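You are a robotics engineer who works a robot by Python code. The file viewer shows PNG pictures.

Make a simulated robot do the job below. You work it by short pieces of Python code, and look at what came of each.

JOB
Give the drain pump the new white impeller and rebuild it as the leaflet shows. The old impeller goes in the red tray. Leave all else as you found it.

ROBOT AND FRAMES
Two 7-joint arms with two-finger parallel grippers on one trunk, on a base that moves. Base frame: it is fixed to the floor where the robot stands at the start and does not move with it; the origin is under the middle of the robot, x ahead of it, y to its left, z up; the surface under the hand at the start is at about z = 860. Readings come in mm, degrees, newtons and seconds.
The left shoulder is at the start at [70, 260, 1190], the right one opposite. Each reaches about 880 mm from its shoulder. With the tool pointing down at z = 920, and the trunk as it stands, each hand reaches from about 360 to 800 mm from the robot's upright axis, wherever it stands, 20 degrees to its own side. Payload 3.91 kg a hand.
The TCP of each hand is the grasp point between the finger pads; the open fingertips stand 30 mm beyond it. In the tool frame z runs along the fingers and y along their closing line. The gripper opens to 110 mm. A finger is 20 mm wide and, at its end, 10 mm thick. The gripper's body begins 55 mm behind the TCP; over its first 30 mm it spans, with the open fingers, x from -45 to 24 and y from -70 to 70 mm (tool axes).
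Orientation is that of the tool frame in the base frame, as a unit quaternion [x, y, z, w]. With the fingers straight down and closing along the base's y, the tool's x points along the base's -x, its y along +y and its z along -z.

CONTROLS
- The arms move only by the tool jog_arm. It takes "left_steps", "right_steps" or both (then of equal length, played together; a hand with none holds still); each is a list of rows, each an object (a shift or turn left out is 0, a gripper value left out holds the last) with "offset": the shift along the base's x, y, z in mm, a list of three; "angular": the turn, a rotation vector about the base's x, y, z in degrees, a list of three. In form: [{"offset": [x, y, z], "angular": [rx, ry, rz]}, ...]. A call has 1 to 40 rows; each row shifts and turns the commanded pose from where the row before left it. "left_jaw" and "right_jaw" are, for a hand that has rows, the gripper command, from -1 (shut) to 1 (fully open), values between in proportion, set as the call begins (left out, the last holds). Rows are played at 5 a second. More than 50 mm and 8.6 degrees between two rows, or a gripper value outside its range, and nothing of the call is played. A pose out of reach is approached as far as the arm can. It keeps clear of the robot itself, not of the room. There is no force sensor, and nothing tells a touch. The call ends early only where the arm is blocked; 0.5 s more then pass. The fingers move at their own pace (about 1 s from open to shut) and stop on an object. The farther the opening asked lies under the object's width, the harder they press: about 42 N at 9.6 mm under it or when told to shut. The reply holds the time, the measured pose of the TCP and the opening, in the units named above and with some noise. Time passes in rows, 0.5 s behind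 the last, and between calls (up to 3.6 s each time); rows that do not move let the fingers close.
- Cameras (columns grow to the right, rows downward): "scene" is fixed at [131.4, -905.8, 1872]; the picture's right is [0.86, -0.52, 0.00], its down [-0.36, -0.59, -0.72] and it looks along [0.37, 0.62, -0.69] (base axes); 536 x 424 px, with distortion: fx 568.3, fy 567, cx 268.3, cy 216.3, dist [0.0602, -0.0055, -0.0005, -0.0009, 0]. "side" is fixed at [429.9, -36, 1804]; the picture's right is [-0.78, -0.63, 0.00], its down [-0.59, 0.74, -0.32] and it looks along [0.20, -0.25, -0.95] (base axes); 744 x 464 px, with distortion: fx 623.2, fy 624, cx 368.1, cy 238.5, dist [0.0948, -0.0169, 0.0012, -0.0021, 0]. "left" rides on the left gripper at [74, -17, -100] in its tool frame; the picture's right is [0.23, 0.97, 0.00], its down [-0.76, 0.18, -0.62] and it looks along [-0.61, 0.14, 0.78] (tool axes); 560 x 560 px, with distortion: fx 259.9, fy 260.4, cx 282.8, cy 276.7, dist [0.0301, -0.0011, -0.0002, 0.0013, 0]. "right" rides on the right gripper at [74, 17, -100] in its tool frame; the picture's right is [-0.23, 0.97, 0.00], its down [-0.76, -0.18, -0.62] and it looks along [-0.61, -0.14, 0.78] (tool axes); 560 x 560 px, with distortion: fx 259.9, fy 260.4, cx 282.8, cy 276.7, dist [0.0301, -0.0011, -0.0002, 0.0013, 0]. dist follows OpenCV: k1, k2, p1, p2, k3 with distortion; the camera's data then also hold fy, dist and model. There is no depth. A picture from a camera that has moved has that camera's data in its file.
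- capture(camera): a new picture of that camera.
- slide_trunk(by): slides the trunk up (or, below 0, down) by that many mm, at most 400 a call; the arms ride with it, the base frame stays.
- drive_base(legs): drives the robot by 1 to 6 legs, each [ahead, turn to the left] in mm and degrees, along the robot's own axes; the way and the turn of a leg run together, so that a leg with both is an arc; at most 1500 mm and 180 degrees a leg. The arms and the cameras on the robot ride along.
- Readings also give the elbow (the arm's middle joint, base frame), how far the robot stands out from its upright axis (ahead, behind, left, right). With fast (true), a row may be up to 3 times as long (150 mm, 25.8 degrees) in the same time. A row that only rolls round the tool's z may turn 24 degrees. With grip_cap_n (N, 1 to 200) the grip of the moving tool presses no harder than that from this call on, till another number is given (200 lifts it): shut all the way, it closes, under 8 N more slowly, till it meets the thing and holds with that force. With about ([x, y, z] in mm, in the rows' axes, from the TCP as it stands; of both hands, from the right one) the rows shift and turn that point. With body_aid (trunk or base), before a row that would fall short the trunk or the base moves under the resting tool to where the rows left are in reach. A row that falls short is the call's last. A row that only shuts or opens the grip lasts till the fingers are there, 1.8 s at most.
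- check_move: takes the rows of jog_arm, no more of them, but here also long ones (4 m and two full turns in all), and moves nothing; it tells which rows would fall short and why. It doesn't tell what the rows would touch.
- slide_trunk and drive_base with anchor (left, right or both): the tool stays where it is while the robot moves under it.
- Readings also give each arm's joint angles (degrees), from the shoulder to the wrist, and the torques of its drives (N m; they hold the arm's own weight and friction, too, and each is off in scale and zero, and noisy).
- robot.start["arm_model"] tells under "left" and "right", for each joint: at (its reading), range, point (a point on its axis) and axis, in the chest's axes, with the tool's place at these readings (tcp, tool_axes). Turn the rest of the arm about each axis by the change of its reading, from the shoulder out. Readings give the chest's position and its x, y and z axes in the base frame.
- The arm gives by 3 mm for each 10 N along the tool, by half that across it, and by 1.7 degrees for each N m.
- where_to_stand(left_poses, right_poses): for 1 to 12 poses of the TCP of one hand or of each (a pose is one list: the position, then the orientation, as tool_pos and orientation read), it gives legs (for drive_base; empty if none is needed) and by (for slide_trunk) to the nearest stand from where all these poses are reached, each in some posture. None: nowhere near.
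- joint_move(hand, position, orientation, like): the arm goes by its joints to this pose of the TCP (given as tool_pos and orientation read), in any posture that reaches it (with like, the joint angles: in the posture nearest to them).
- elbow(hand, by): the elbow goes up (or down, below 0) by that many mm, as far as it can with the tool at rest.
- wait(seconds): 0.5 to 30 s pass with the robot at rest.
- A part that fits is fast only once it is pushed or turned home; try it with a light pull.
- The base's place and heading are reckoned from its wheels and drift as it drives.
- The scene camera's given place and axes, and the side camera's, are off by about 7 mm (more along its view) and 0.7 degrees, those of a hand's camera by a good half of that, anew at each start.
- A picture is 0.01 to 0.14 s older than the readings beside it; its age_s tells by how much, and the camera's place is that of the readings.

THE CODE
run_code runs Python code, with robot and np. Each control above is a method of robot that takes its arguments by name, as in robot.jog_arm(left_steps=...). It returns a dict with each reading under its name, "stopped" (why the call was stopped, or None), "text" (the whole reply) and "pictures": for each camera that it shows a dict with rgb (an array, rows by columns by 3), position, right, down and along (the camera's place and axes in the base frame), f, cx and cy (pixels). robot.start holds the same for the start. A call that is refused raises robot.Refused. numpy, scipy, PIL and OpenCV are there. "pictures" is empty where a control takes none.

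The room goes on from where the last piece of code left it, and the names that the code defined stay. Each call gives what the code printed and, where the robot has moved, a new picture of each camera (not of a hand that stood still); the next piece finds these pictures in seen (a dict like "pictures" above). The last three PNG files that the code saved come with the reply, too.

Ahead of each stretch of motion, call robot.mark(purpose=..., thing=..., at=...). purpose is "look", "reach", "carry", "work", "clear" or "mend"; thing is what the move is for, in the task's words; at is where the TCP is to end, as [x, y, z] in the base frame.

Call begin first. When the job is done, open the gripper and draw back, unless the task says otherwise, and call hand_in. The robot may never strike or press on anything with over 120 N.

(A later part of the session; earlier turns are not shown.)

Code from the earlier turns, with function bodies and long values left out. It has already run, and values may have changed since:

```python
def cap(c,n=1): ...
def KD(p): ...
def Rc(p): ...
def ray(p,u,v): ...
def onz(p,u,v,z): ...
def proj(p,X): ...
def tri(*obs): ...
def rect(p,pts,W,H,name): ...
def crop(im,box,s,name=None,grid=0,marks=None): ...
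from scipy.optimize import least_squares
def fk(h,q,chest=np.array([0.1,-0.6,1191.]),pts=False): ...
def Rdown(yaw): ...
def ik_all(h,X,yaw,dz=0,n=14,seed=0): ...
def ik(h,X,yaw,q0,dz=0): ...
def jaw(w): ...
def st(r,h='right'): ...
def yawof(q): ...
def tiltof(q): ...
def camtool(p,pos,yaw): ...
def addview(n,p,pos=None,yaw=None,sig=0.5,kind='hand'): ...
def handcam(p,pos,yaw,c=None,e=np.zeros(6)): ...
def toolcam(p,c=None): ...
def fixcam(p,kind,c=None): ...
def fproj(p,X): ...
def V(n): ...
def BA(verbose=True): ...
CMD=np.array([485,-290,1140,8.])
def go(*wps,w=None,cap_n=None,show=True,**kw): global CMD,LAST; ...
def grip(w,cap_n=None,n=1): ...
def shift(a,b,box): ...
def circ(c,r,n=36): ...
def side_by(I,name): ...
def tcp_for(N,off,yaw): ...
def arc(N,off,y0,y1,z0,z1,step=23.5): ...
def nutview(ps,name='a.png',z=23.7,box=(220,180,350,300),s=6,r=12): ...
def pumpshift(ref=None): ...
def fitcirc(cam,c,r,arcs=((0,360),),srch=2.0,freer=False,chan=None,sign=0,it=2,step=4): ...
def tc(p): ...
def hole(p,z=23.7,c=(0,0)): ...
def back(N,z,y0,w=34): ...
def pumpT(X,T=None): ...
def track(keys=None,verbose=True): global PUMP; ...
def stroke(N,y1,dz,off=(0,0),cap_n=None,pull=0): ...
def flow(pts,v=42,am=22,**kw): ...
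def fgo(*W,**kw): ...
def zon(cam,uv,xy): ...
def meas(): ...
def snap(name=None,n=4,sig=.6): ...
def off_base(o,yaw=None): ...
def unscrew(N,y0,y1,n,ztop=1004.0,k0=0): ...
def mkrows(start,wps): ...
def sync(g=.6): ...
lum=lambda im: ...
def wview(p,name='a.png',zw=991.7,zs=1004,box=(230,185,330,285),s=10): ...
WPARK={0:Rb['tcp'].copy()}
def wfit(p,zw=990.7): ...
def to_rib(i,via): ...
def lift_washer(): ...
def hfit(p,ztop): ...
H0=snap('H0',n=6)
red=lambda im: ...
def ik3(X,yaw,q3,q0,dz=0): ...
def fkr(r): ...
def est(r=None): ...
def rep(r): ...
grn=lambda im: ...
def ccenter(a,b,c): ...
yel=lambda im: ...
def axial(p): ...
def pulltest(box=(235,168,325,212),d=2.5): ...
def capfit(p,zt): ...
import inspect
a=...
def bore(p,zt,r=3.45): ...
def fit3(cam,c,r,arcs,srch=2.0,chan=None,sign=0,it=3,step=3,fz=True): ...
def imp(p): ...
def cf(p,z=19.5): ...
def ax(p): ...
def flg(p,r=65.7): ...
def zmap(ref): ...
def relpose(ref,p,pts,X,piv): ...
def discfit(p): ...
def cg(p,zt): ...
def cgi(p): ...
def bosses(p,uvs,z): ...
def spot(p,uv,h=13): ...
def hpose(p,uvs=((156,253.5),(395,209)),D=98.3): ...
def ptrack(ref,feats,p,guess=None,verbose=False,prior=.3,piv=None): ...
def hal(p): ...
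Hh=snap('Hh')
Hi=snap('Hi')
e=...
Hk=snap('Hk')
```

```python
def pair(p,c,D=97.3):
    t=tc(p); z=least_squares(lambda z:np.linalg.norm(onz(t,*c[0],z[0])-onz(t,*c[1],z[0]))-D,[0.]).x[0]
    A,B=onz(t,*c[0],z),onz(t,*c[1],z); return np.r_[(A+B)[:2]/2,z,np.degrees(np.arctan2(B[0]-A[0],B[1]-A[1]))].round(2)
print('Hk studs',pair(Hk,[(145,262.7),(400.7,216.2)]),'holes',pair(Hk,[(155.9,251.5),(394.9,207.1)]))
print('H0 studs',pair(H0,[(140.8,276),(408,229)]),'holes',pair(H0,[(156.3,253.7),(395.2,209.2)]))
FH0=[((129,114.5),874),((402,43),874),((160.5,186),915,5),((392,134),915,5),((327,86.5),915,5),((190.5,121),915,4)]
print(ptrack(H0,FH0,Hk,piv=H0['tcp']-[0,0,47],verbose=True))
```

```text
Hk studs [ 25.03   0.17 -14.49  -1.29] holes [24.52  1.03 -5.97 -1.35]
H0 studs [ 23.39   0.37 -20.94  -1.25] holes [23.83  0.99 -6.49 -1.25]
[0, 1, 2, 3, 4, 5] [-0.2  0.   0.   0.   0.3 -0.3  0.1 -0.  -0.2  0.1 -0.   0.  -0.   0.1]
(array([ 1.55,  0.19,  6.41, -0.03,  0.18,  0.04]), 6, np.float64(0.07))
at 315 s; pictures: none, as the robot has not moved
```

```python
r=go((CMD[0]-.4,CMD[1]-.2,986,CMD[3]),(CMD[0]-.4,CMD[1]-.2,978.5,CMD[3],2.5)); Hl=snap('Hl')
print(ptrack(H0,FH0,Hl,piv=H0['tcp']-[0,0,47],verbose=True))
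side_by([crop(p,(120,60,440,300),2.3,grid=20) for p in (Hl,H0)],'a.png')
side_by([crop(p,b,7,grid=10) for p in (Hl,H0) for b in ((130,235,180,290),(375,190,425,245))],'b.png')
```

```text
t 315.7 cmd [ 526.27 -206.72  978.5     0.9 ] err [-1.17 -1.58  5.  ] fk [-1.4 -0.6  4.4] dyaw -0.10 tilt [-0.11 -0.12] open 84.0 q7 165.5 tq [15.38 -1.29  5.51 -1.11  0.17  0.07  0.18] ch [-1.7, 0.2, 1189.3]
[0, 1, 2, 3, 4, 5] [ 0.  -0.  -0.2 -0.   0.  -0.1  0.3 -0.   0.1  0.1 -0.2  0.  -0.1  0. ]
(array([ 1.33, -0.55,  0.2 , -0.23,  0.06,  0.04]), 6, np.float64(0.05))
at 316 s; pictures: scene, right, side, a.png, b.png
```

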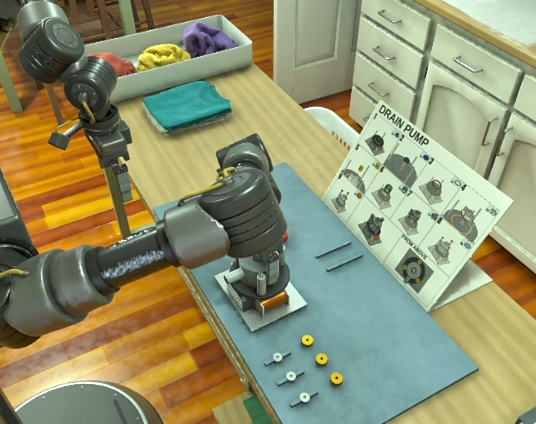

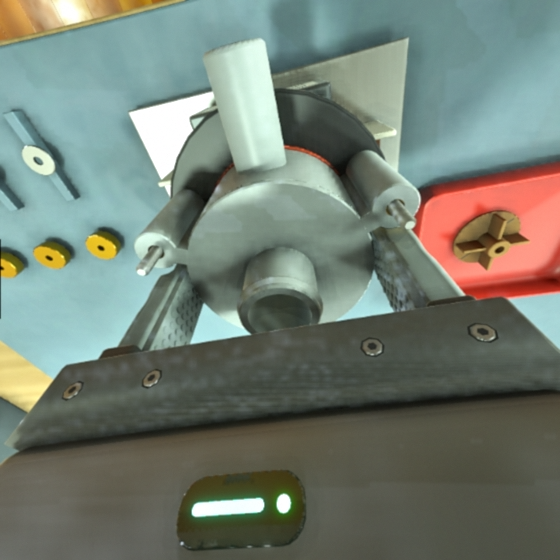

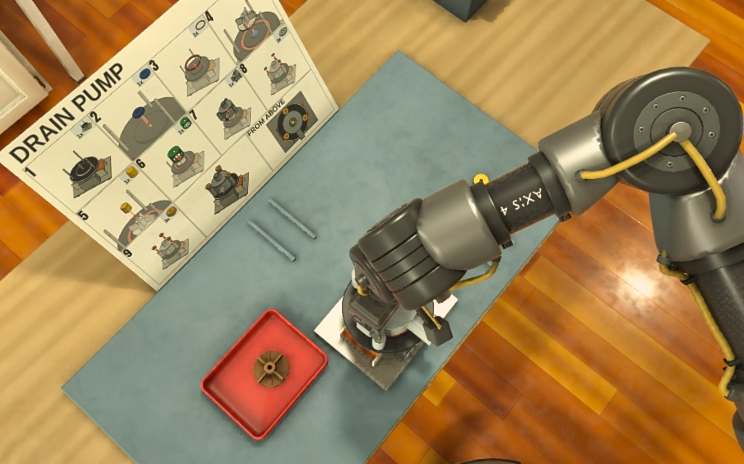

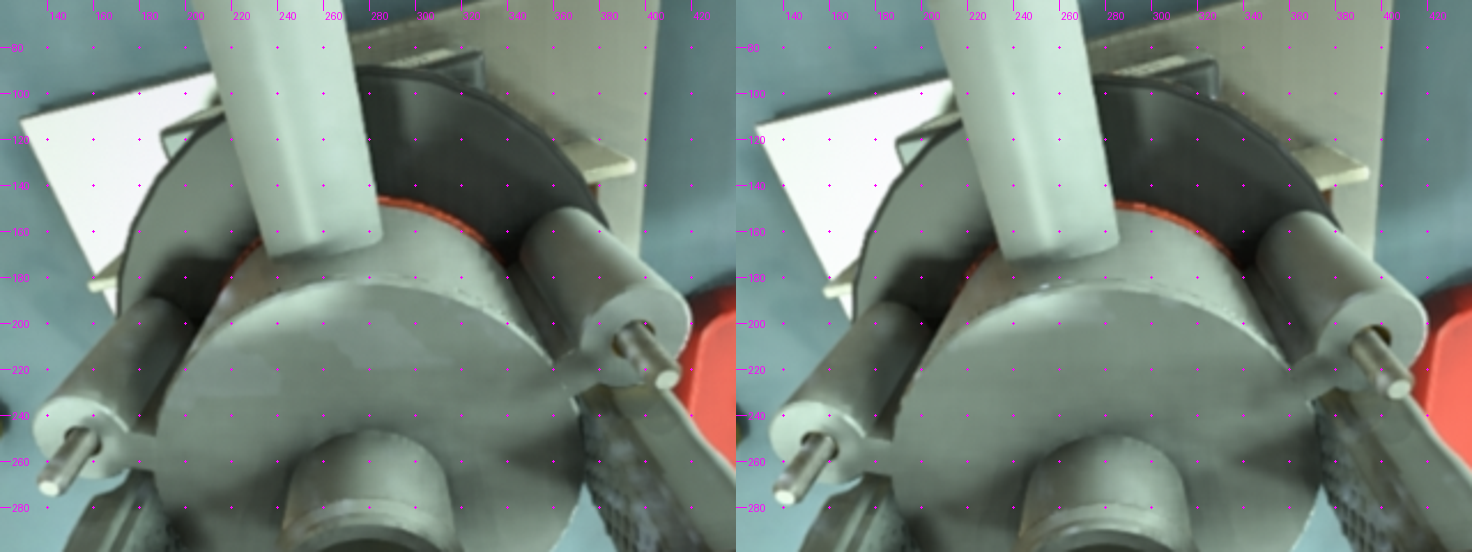

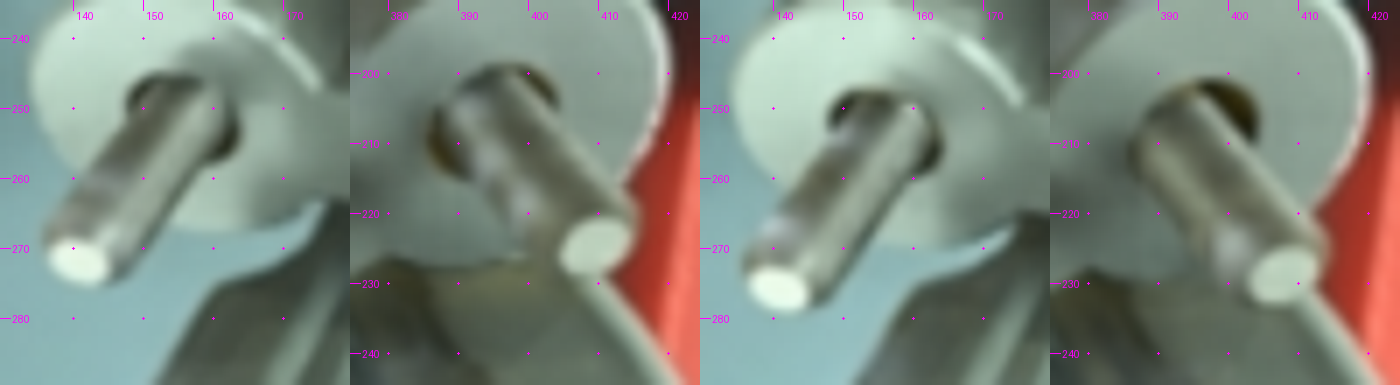

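```python
robot.mark(purpose='clear',thing='housing',at=[525,-208,1050])
go((CMD[0],CMD[1],981,CMD[3]),w=102,cap_n=200); Hm=snap('Hm',3)
go(*flow([(526.3,-206.7,1026,.9),(524,-214,1052,8)],v=42,am=8.3)[:-1],show=False)
print(WPARK)
robot.mark(purpose='reach',thing='first washer',at=[469.9,-375.3,905])
W=flow([(500,-285,1052,70),(474,-362,990,150),(470.5,-374,945,175),(470.5,-374,920,177.5)],v=42,am=22)
r=fgo(*W,w=32); Wa=snap('Wa'); print(est(),Wa['tcp'])
f=wfit(Wa,879.3)
crop(Wa,(200,150,360,310),5,'a.png',grid=20)
```

```text
t 316.5 cmd [ 526.27 -206.72  981.      0.9 ] err [-0.17  0.22  1.2 ] fk [-2.  -0.6  1.7] dyaw -0.10 tilt [-0.11 -0.12] open 101.6 q7 165.7 tq [17.66 -0.29  5.91 -2.05  0.01 -0.05  0.05] ch [-1.4, -0.1, 1189.2]
{0: array([ 469.95, -375.29,  905.27]), 1: array([ 469.14, -424.5 ,  904.91]), 2: array([ 465.72, -474.86,  906.2 ])}
t 320.1 cmd [ 470.47 -374.02  920.    177.5 ] err [-0.97  1.12  0.1 ] fk [-2.5  0.5  1.3] dyaw 0.21 tilt [0.   0.11] open 32.3 q7 -27.7 tq [15.26 -3.27  6.21 -0.63  0.06 -0.15  0.02] ch [-1.2, -0.6, 1190.4]
[[-0.97  1.12  0.1 ]
 [-2.46  0.45  1.32]
 [-1.36  1.14  0.8 ]] [ 468.88 -373.12  920.74]
washer (array([ 0.51,  1.69, 41.44]), 9.9, 0.14, 50) [ 468.88 -373.12  920.74] [ 469.31 -374.83]
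at 320 s; pictures: scene, right, side, a.png
```

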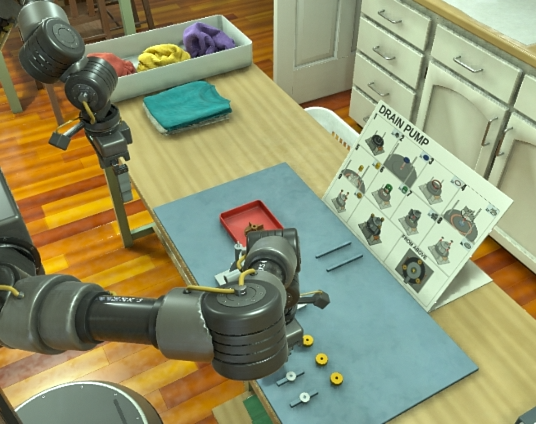

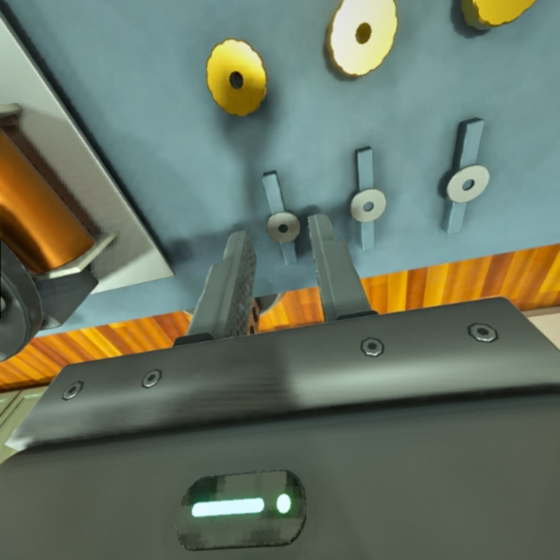

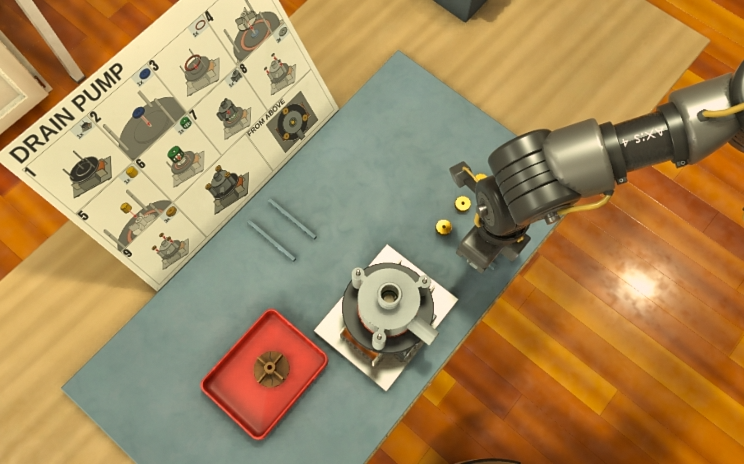

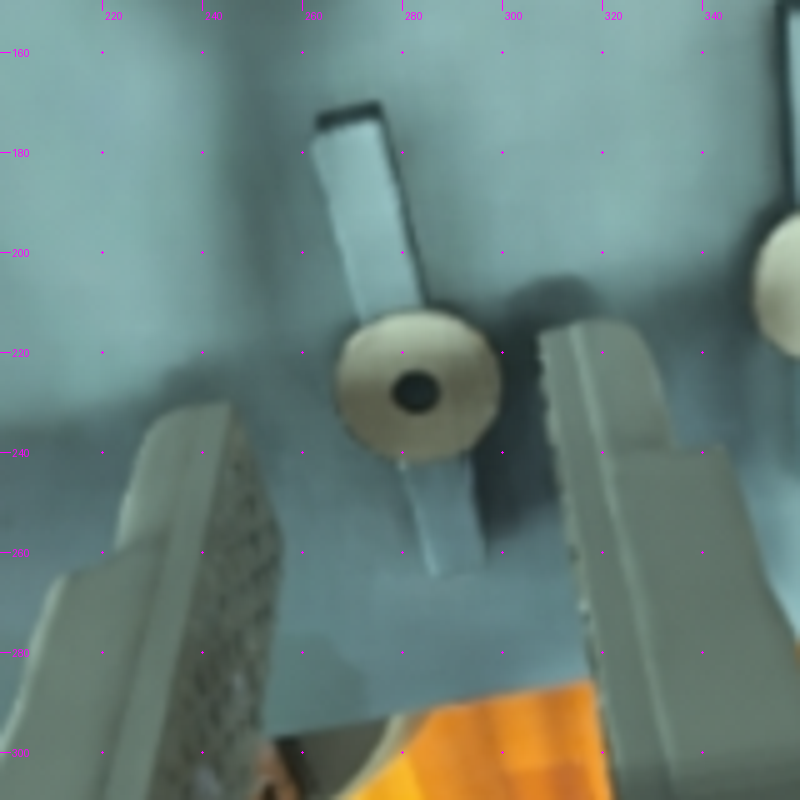

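```python
d=off_base((0.2,1.0))
r=go((CMD[0]+d[0],CMD[1]+d[1],904.6,177.5,16)); Wb=snap('Wb'); f=wfit(Wb,879.3)
```

```text
t 320.9 cmd [ 470.67 -375.02  904.6   177.5 ] err [-0.07 -0.38  0.6 ] fk [-1.4 -0.5  1.2] dyaw 0.09 tilt [0.   0.11] open 32.3 q7 -28.9 tq [15.26 -3.02  5.42 -0.31 -0.01 -0.08  0.07] ch [-0.7, -0.7, 1190.3]
washer (array([-0.68, -0.41, 26.57]), 9.9, 0.1, 50) [ 470.33 -375.47  905.87] [ 469.66 -375.03]
at 321 s; pictures: scene, right, side
```

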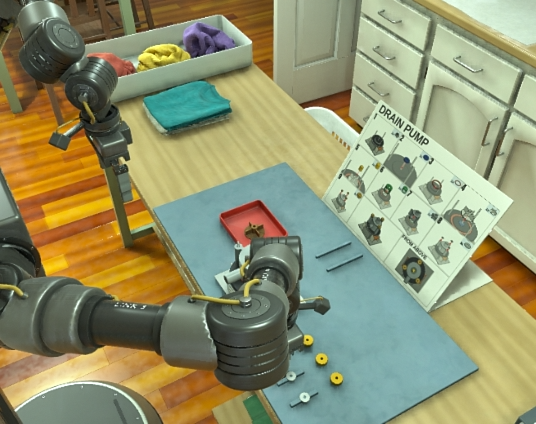

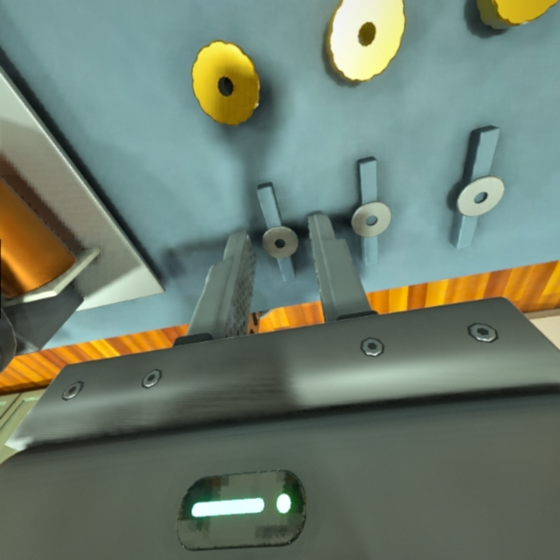

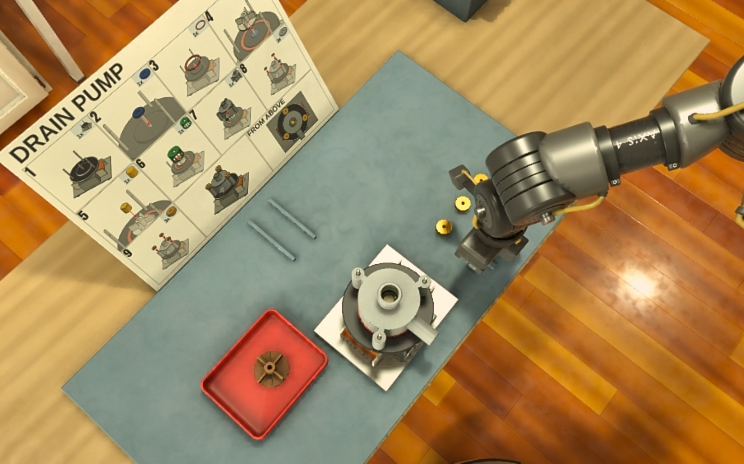

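```python
d=off_base((-0.5,-0.55))
r=go((CMD[0]+d[0],CMD[1]+d[1],CMD[2]-.4,177.5),w=0,cap_n=10); Wc=snap('Wc'); f=wfit(Wc,879.3)
assert 17<r['right_opening']<21
ST={'R':np.array([500.6,-256.8]),'L':np.array([503.1,-159.3]),'F':np.array([578.8,-209.8])}
robot.mark(purpose='carry',thing='first washer',at=[*ST['R'],1018])
S_=ST['R']+[1,-.5]
W=flow([(CMD[0],CMD[1],930,178),(478,-350,1020,200),(494,-285,1060,228),(*S_,1056,238)],v=36,am=8.3)
r=go((*CMD[:2],CMD[2]+4,177.5),*W[1:]); Wd=snap('Wd'); print(Wd['tcp'])
def whole(p,z=26.3): return fitcirc(tc(p),[0,0,z],9.9,((80,280),),srch=2.5,it=3)
print(whole(Wd))
side_by([crop(p,(220,160,340,290),6,grid=10) for p in (Wc,Wd)],'a.png')
```

```text
t 322.5 cmd [ 470.17 -374.42  904.2   177.5 ] err [-0.87  0.62  0.5 ] fk [-1.  -0.2  1.3] dyaw 0.09 tilt [0.   0.11] open 17.6 q7 -28.7 tq [15.39 -2.78  6.37 -0.33 -0.13 -0.01  0.05] ch [-0.7, -0.9, 1190.3]
washer (array([ 0.03, -0.08, 25.67]), 9.9, 0.26, 49) [ 469.7  -373.96  904.97] [ 469.73 -373.89]
t 325.0 cmd [ 501.57 -257.32 1056.    238.  ] err [ 0.23 -0.98  1.1 ] fk [-1.4 -0.3  1.5] dyaw 0.15 tilt [0.03 0.41] open 17.6 q7 -74.9 tq [16.39 -1.92  5.64 -2.89  0.21 -0.08  0.01] ch [-1.2, -0.5, 1188.3]
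[ 500.98 -258.49 1057.39]
(array([-0.47,  0.08, 26.3 ]), 9.9, 0.19, 48)
at 325 s; pictures: scene, right, side, a.png
```

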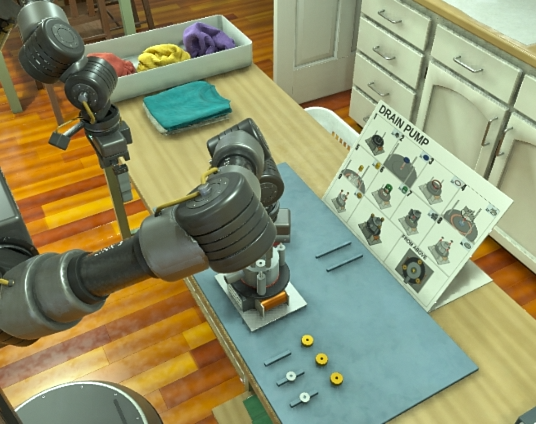

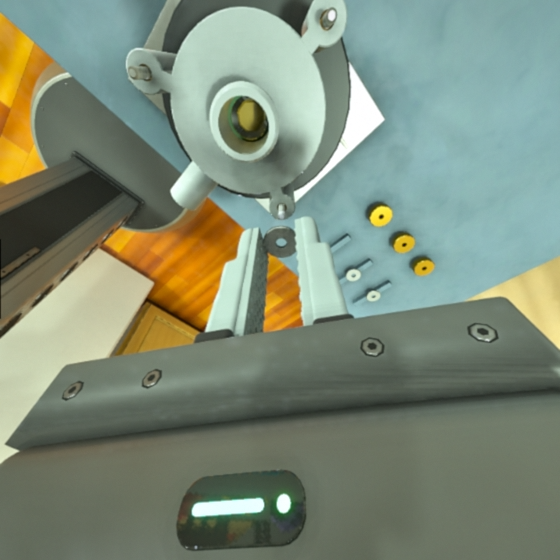

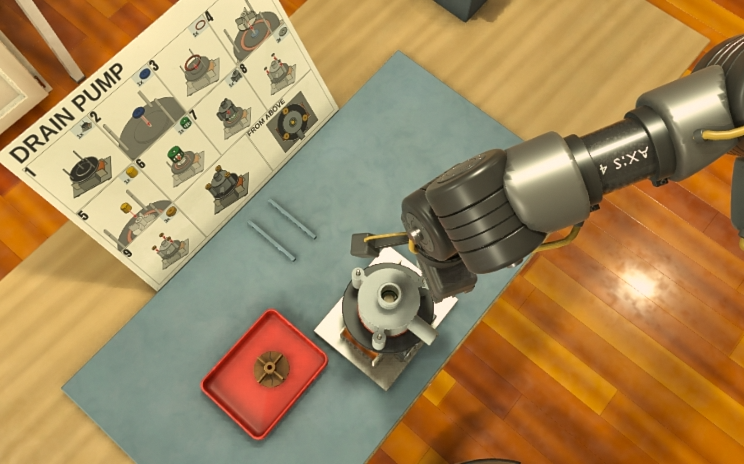

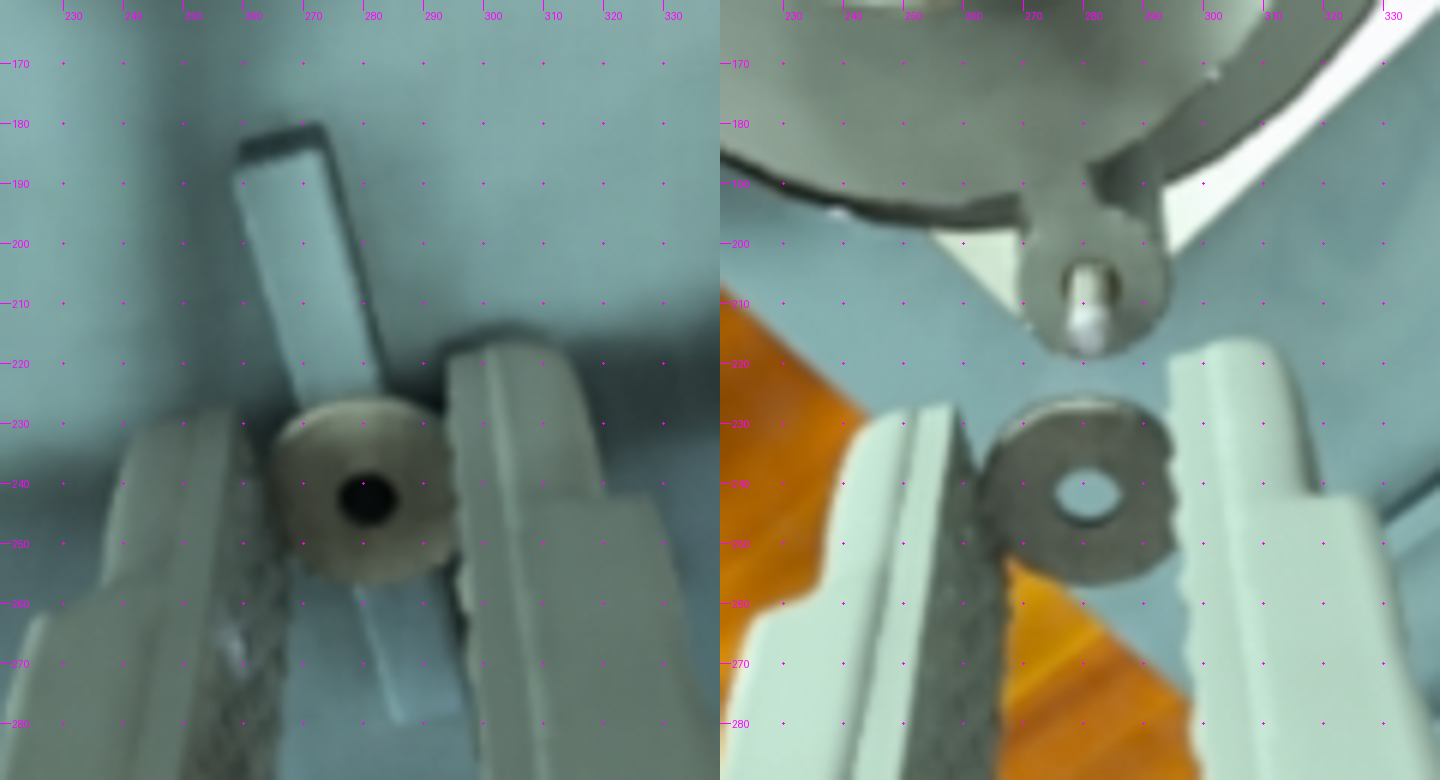

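```python
t=tc(Wd); zt=Wd['tcp'][2]
print('tip',onz(t,281.2,215.2,zt-1004),'hole',onz(t,281.2,207,zt-988),'base',onz(t,280.5,206,zt-988))
print('washer hole',onz(tc(Wc),280.7,242.7,25.7),fitcirc(tc(Wc),[0,0,25.7],2.85,srch=1.5,freer=True,chan=lum,sign=1,it=3))
a=fitcirc(t,[56,0,zt-1014],11.95,((0,360),),srch=4,freer=True,chan=lum,sign=1,it=3); print('inlet',a)
print(fit3(t,[55,0,zt-988],41.8,((-170,-130),(-100,-75),(-45,45),(75,165)),srch=3))
crop(Wd,(110,0,400,290),4,'a.png',grid=20)
crop(Wd,(260,190,302,232),18,'b.png',grid=5)
```

```text
tip [ 3.    1.08 53.39] hole [ 1.54  0.69 69.39] base [ 2.34  0.39 69.39]
washer hole [-0.24  0.13 25.7 ] (array([-0.35,  0.16, 25.7 ]), 2.75, 0.04, 90)
Traceback (most recent call last):
  File "code153", line 4, in <module>
    a=fitcirc(t,[56,0,zt-1014],11.95,((0,360),),srch=4,freer=True,chan=lum,sign=1,it=3); print('inlet',a)
  File "code21", line 18, in fitcirc
    s=least_squares(lambda x:np.hypot(pts[:,0]-x[0],pts[:,1]-x[1])-(x[2] if freer else r),[c[0],c[1],r] if freer else c[:2],loss='cauchy',f_scale=.2)
ValueError: Residuals are not finite in the initial point.
at 325 s; pictures: none, as the robot has not moved
```

```python
src=inspect.getsource(fitcirc).replace("if 0<i<len(ts)-1:","if 0<i<len(ts)-1 and g[i]>1e-3:"); exec(src)
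src=inspect.getsource(fit3).replace("if 0<i<len(ts)-1:","if 0<i<len(ts)-1 and g[i]>1e-3:"); exec(src)
print(fit3(t,[55,0,zt-988],41.8,((-170,-130),(-100,-75),(-45,45),(75,165)),srch=3))
crop(Wd,(110,0,400,290),4,'a.png',grid=20)
crop(Wd,(260,190,302,232),18,'b.png',grid=5)
```

```text
(array([55.4 ,  1.06, 56.64]), 0.35, 68)
at 325 s; pictures: a.png, b.png
```

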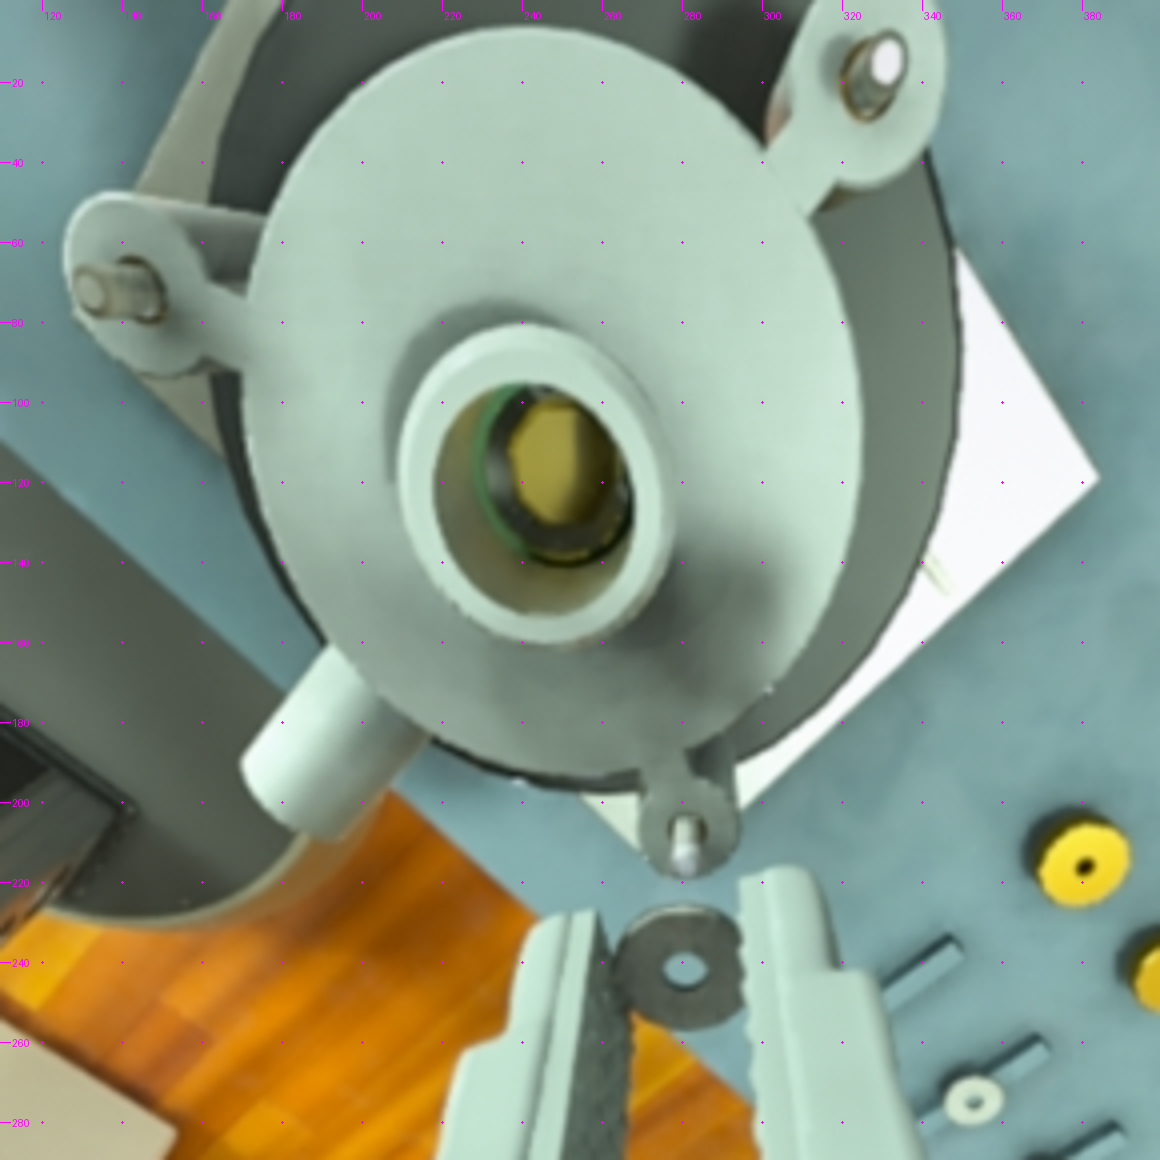

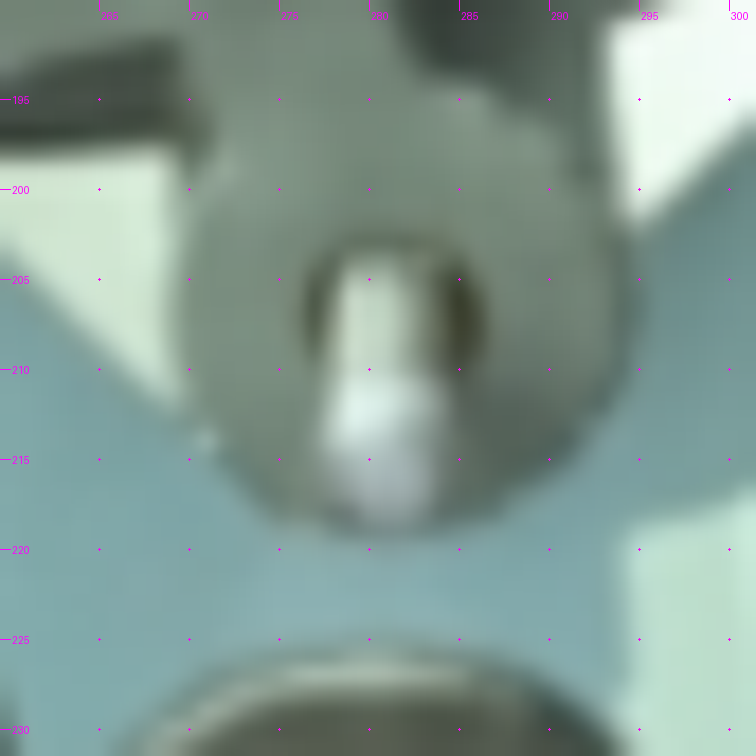

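```python
tips=[(281.0,216.3),(132.3,72.7),(331,14.8)]
for z in (52.5,53.4,54.5):
    P=[onz(t,*uv,z) for uv in tips]; print(z,P[0],[np.linalg.norm(P[i]-P[j]).round(2) for i,j in((0,1),(0,2),(1,2))])
d=off_base((2.1,0.5))
r=go((CMD[0]+d[0],CMD[1]+d[1],1034.2,238,11)); We=snap('We'); print(We['tcp'])
FW=[((132.3,72.7),1004,5),((331,14.8),1004,5),((281,207),988,5),((384,119),874,6),((171,191),957,7),((305,42),988,6),((168,84),988,6),((243,156),1014,7),((213,118),1014,7)]
pw=np.r_[Wd['tcp'][:2],1004]
x=ptrack(Wd,FW,We,piv=Wd['tcp']-[0,0,28],verbose=True); print(x)
crop(We,(250,195,312,262),12,'b.png',grid=5)
```

```text
52.5 [ 2.71  0.89 52.5 ] [np.float64(96.17), np.float64(89.87), np.float64(89.51)]
53.4 [ 2.3   0.79 53.4 ] [np.float64(96.74), np.float64(90.41), np.float64(90.04)]
54.5 [ 1.8   0.67 54.5 ] [np.float64(97.44), np.float64(91.06), np.float64(90.69)]
t 326.0 cmd [ 503.07 -255.82 1034.2   238.  ] err [-2.17  0.62  3.2 ] fk [-3.2  0.5  2.3] dyaw -0.00 tilt [0.03 0.41] open 17.6 q7 -73.8 tq [16.77 -2.1   6.   -2.05  0.05 -0.16  0.04] ch [-1.1, -0.3, 1188.3]
[ 501.03 -255.57 1036.66]
[1, 2, 3, 4, 5, 6, 7, 8] [ -0.   -0.1  -0.1   1.1  -0.1   0.    0.5  -0.8   0.1   0.   -5.6 -16.7   0.2  -0.   -0.2   0.7   0.1   0. ]
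(array([  0.27,   1.72, -21.15,   0.16,   0.04,  -0.11]), 8, np.float64(0.09))
at 326 s; pictures: scene, right, side, b.png
```

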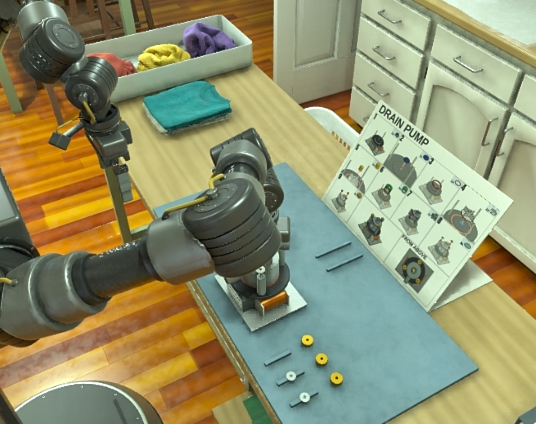

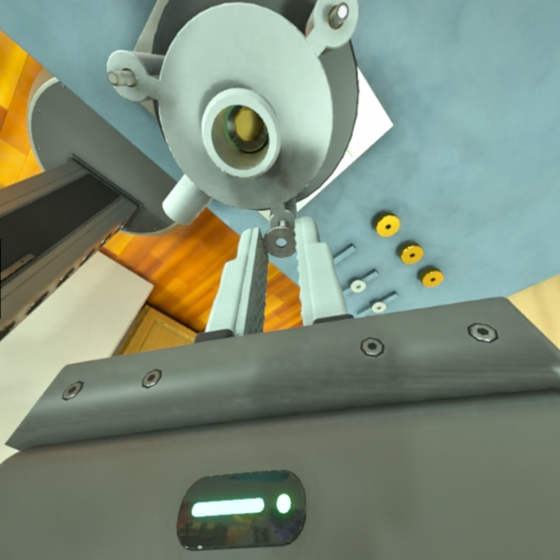

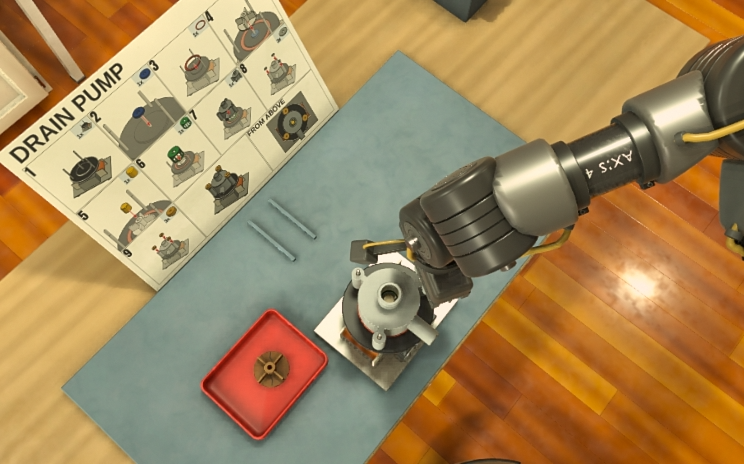

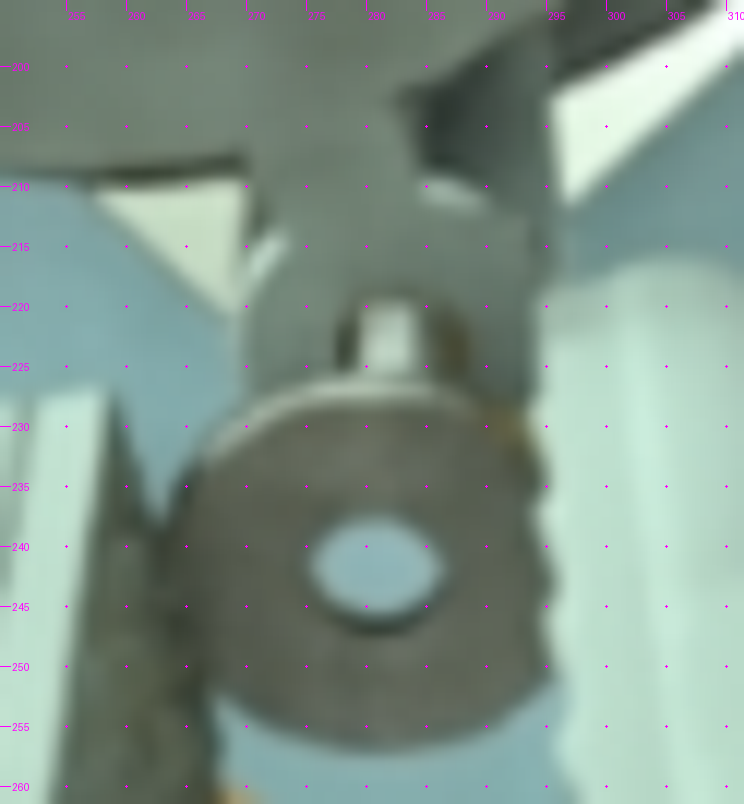

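```python
def totool(v,yaw): return (Rdown(yaw).as_matrix().T@np.array([v[0],v[1],0]))[:2]
def stud_now(ref,F,tip,p,dz=28):
    x=ptrack(ref,F,p,piv=ref['tcp']-[0,0,dz]); s=np.r_[tip[:2]-totool(x[0],ref['yaw']),tip[2]+x[0][2]]; print('stud in tool',s.round(2),x); return s
FW=[((132.3,72.7),1004,5),((331,14.8),1004,5),((384,119),874,6),((171,191),957,7),((305,42),988,6),((243,156),1014,7),((213,118),1014,7),((274,122),1014,6),((130,58),988,6)]
tipR=np.array([1.9,.7,54.3]); s=stud_now(Wd,FW,tipR,We)
d=off_base((0.5,0.95))
r=go((CMD[0]+d[0],CMD[1]+d[1],CMD[2]-3.2,238)); Wf=snap('Wf'); s=stud_now(Wd,FW,tipR,Wf)
crop(Wf,(255,212,307,262),14,'b.png',grid=5,marks=fproj(tc(Wf),circ(s,2.25,16)))
```

```text
stud in tool [ 0.33  1.3  33.45] (array([  0.32,   1.65, -20.85,   0.17,   0.11,  -0.03]), 8, np.float64(0.1))
t 326.5 cmd [ 504.17 -255.92 1031.    238.  ] err [-1.47 -0.58  3.1 ] fk [-1.8 -1.   2.2] dyaw 0.15 tilt [-0.12  0.46] open 17.6 q7 -74.2 tq [15.88 -1.78  6.2  -2.92  0.11 -0.11  0.07] ch [-0.8, -0.5, 1188.3]
stud in tool [ 0.43 -0.24 30.74] (array([  1.57,   0.75, -23.56,   0.18,   0.12,   0.01]), 8, np.float64(0.11))
at 326 s; pictures: scene, right, side, b.png
```

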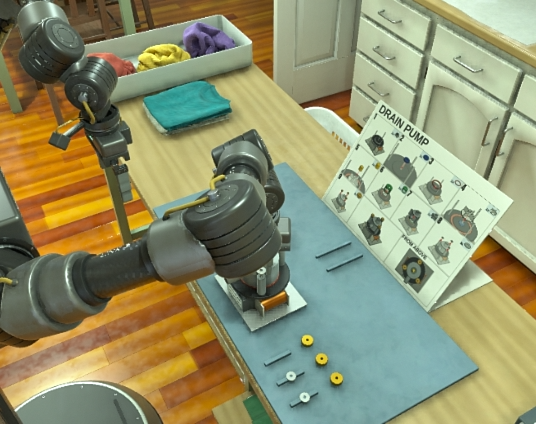

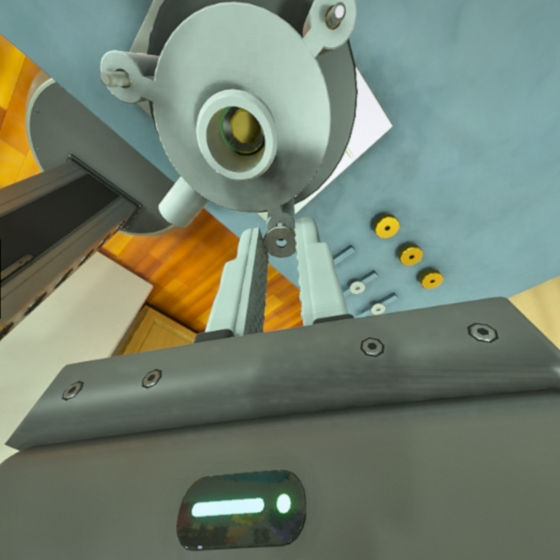

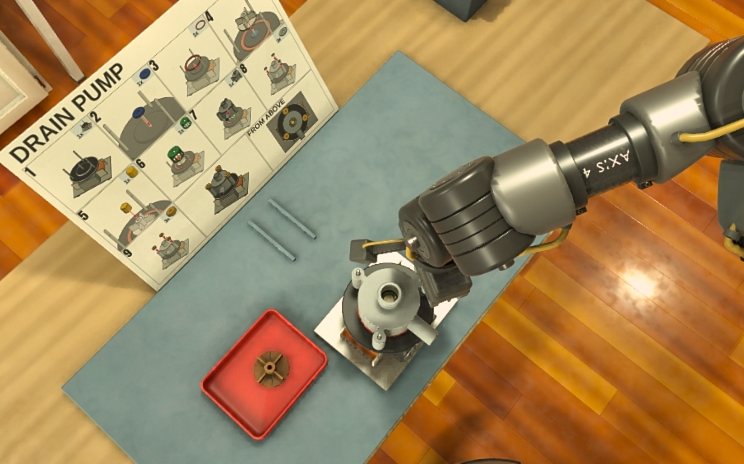

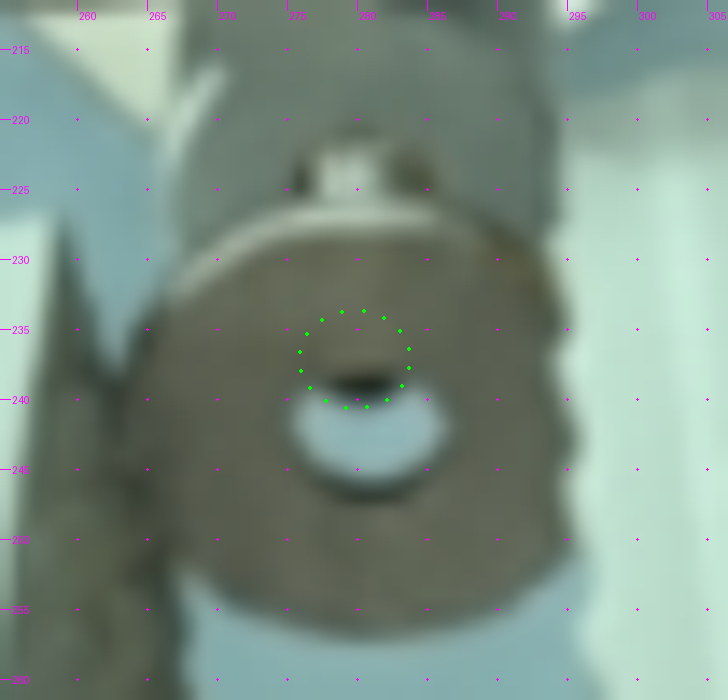

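```python
d=off_base((0.5,-0.15))
r=go((CMD[0]+d[0],CMD[1]+d[1],CMD[2]-2,238)); Wg=snap('Wg'); s=stud_now(Wd,FW,tipR,Wg)
crop(Wg,(255,212,307,262),14,'b.png',grid=5,marks=fproj(tc(Wg),circ(s,2.25,16)))
```

```text
t 327.0 cmd [ 504.27 -255.42 1029.    238.  ] err [-2.27 -1.18  3.1 ] fk [-1.4 -0.3  2.2] dyaw -0.00 tilt [0.03 0.41] open 17.6 q7 -74.1 tq [16.01 -1.88  6.   -2.32  0.13 -0.09  0.08] ch [-0.8, -0.4, 1188.3]
stud in tool [-0.45 -0.68 28.67] (array([  2.41,   1.27, -25.63,   0.2 ,   0.04,  -0.03]), 8, np.float64(0.12))
at 327 s; pictures: scene, side, b.png
```

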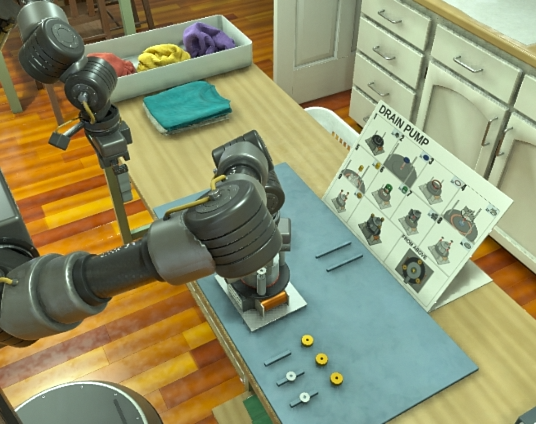

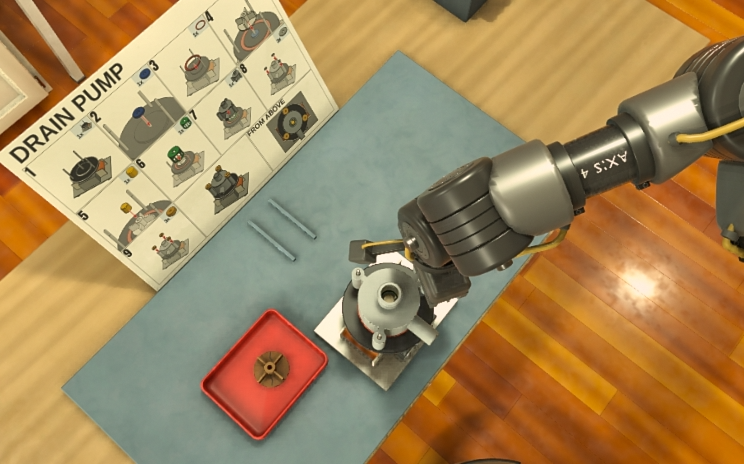

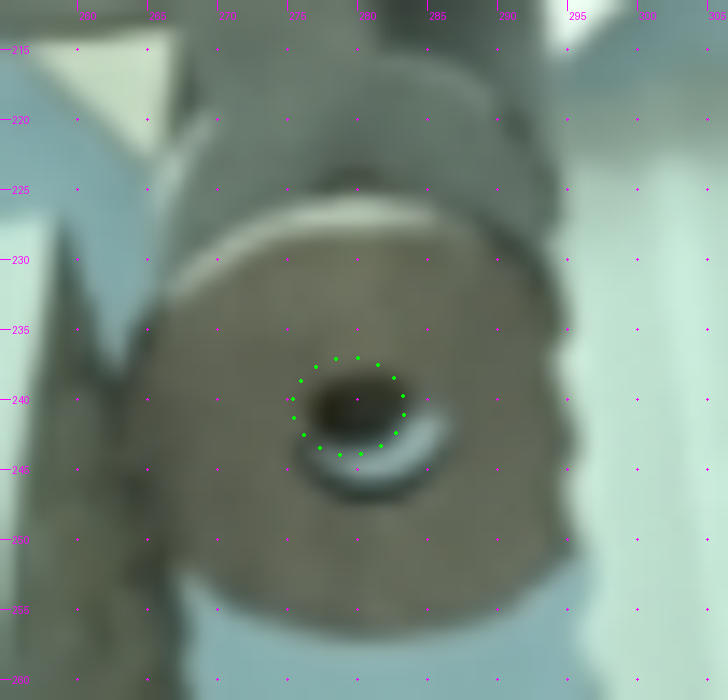

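```python
d=off_base((0,-0.5))
r=go((CMD[0]+d[0],CMD[1]+d[1],CMD[2],238),(CMD[0]+d[0],CMD[1]+d[1],CMD[2]-4.5,238,2.3)); Wh=snap('Wh'); s=stud_now(Wd,FW,tipR,Wh)
crop(Wh,(255,212,307,262),14,'b.png',grid=5,marks=fproj(tc(Wh),circ(s,2.25,16)))
```

```text
t 327.9 cmd [ 503.87 -255.12 1024.5   238.  ] err [-0.77  0.12  2.5 ] fk [-1.1 -1.2  2.8] dyaw -0.00 tilt [0.03 0.41] open 17.6 q7 -74.1 tq [15.68 -1.93  6.17 -2.45  0.13 -0.23  0.03] ch [-1.4, -0.3, 1188.3]
stud in tool [-0.2  -0.59 24.74] (array([  2.2 ,   1.1 , -29.56,   0.2 ,   0.03,  -0.06]), 8, np.float64(0.08))
at 328 s; pictures: scene, right, side, b.png
```

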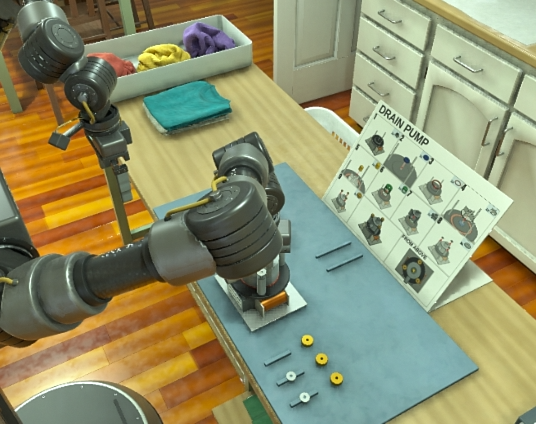

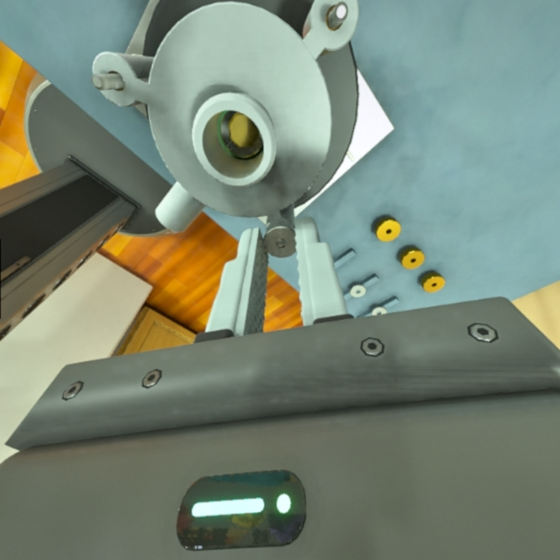

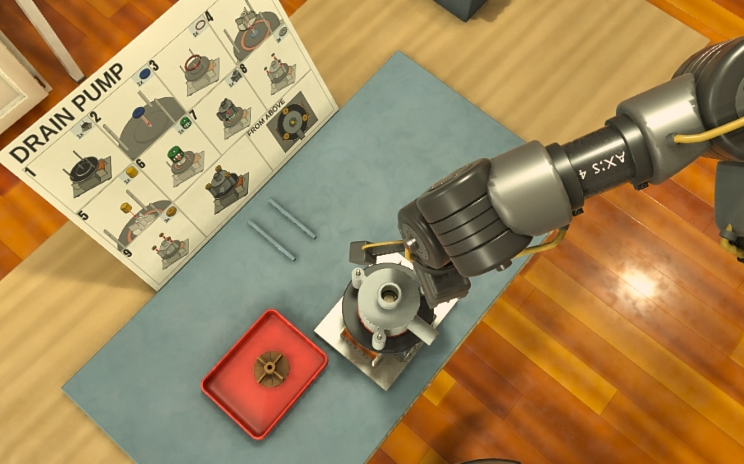

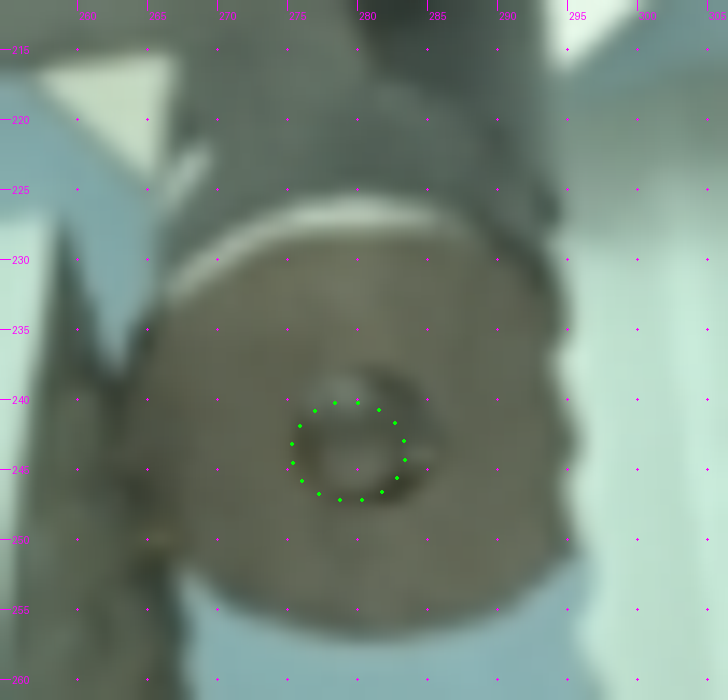

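```python
d=off_base((0,-0.3))
r=go((CMD[0]+d[0],CMD[1]+d[1],CMD[2]-9.8,238,3.3)); Wi=snap('Wi',2); s=stud_now(Wd,FW,tipR,Wi)
robot.mark(purpose='clear',thing='first washer',at=[*ST['R'],1045])
r=go(tuple(CMD),w=32,cap_n=200); Wj=snap('Wj',3)
side_by([crop(p,(245,205,317,275),9) for p in (Wi,Wj)],'a.png')
go(*flow([(CMD[0],CMD[1],1036,238),(CMD[0]-4,CMD[1]-14,1050,233)],v=42,am=8.3)[:-1],show=False)
robot.mark(purpose='reach',thing='second washer',at=[469,-424.5,905])
W=flow([(486,-335,1040,210),(472,-410,975,184),(470,-424,940,177.5),(470,-424,918,177.5)],v=42,am=8.3)
r=go(*W); Wk=snap('Wk'); f=wfit(Wk,879.3)
```

```text
t 329.4 cmd [ 503.57 -254.92 1014.7   238.  ] err [-0.87  0.72  3.8 ] fk [-1.9 -0.6  3.7] dyaw -0.00 tilt [0.03 0.41] open 17.6 q7 -73.7 tq [16.17 -2.72  6.23 -3.5   0.54 -0.27  0.01] ch [-1.2, -0.6, 1188.3]
stud in tool [-0.59  0.31 15.76] (array([  1.64,   1.91, -38.54,   0.18,   0.07,  -0.13]), 8, np.float64(0.09))
t 330.6 cmd [ 503.57 -254.92 1014.7   238.  ] err [-0.17  0.32  3.9 ] fk [-0.9  0.4  3.7] dyaw -0.00 tilt [0.03 0.41] open 32.2 q7 -73.7 tq [16.44 -1.69  6.57 -2.33  0.02 -0.09 -0.05] ch [-1.2, -0.5, 1188.3]
t 333.7 cmd [ 469.97 -424.02  918.    177.5 ] err [-0.37 -0.78  1.2 ] fk [-0.9 -0.5  2.4] dyaw -0.02 tilt [0.23 0.22] open 32.2 q7 -37.6 tq [14.03 -4.66  6.51 -0.57 -0.1  -0.08  0.06] ch [-0.6, -0.0, 1190.9]
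washer (array([-0.42, -0.85, 40.48]), 9.9, 0.09, 50) [ 469.33 -424.45  919.78] [ 468.95 -423.58]
at 334 s; pictures: scene, right, side, a.png
```

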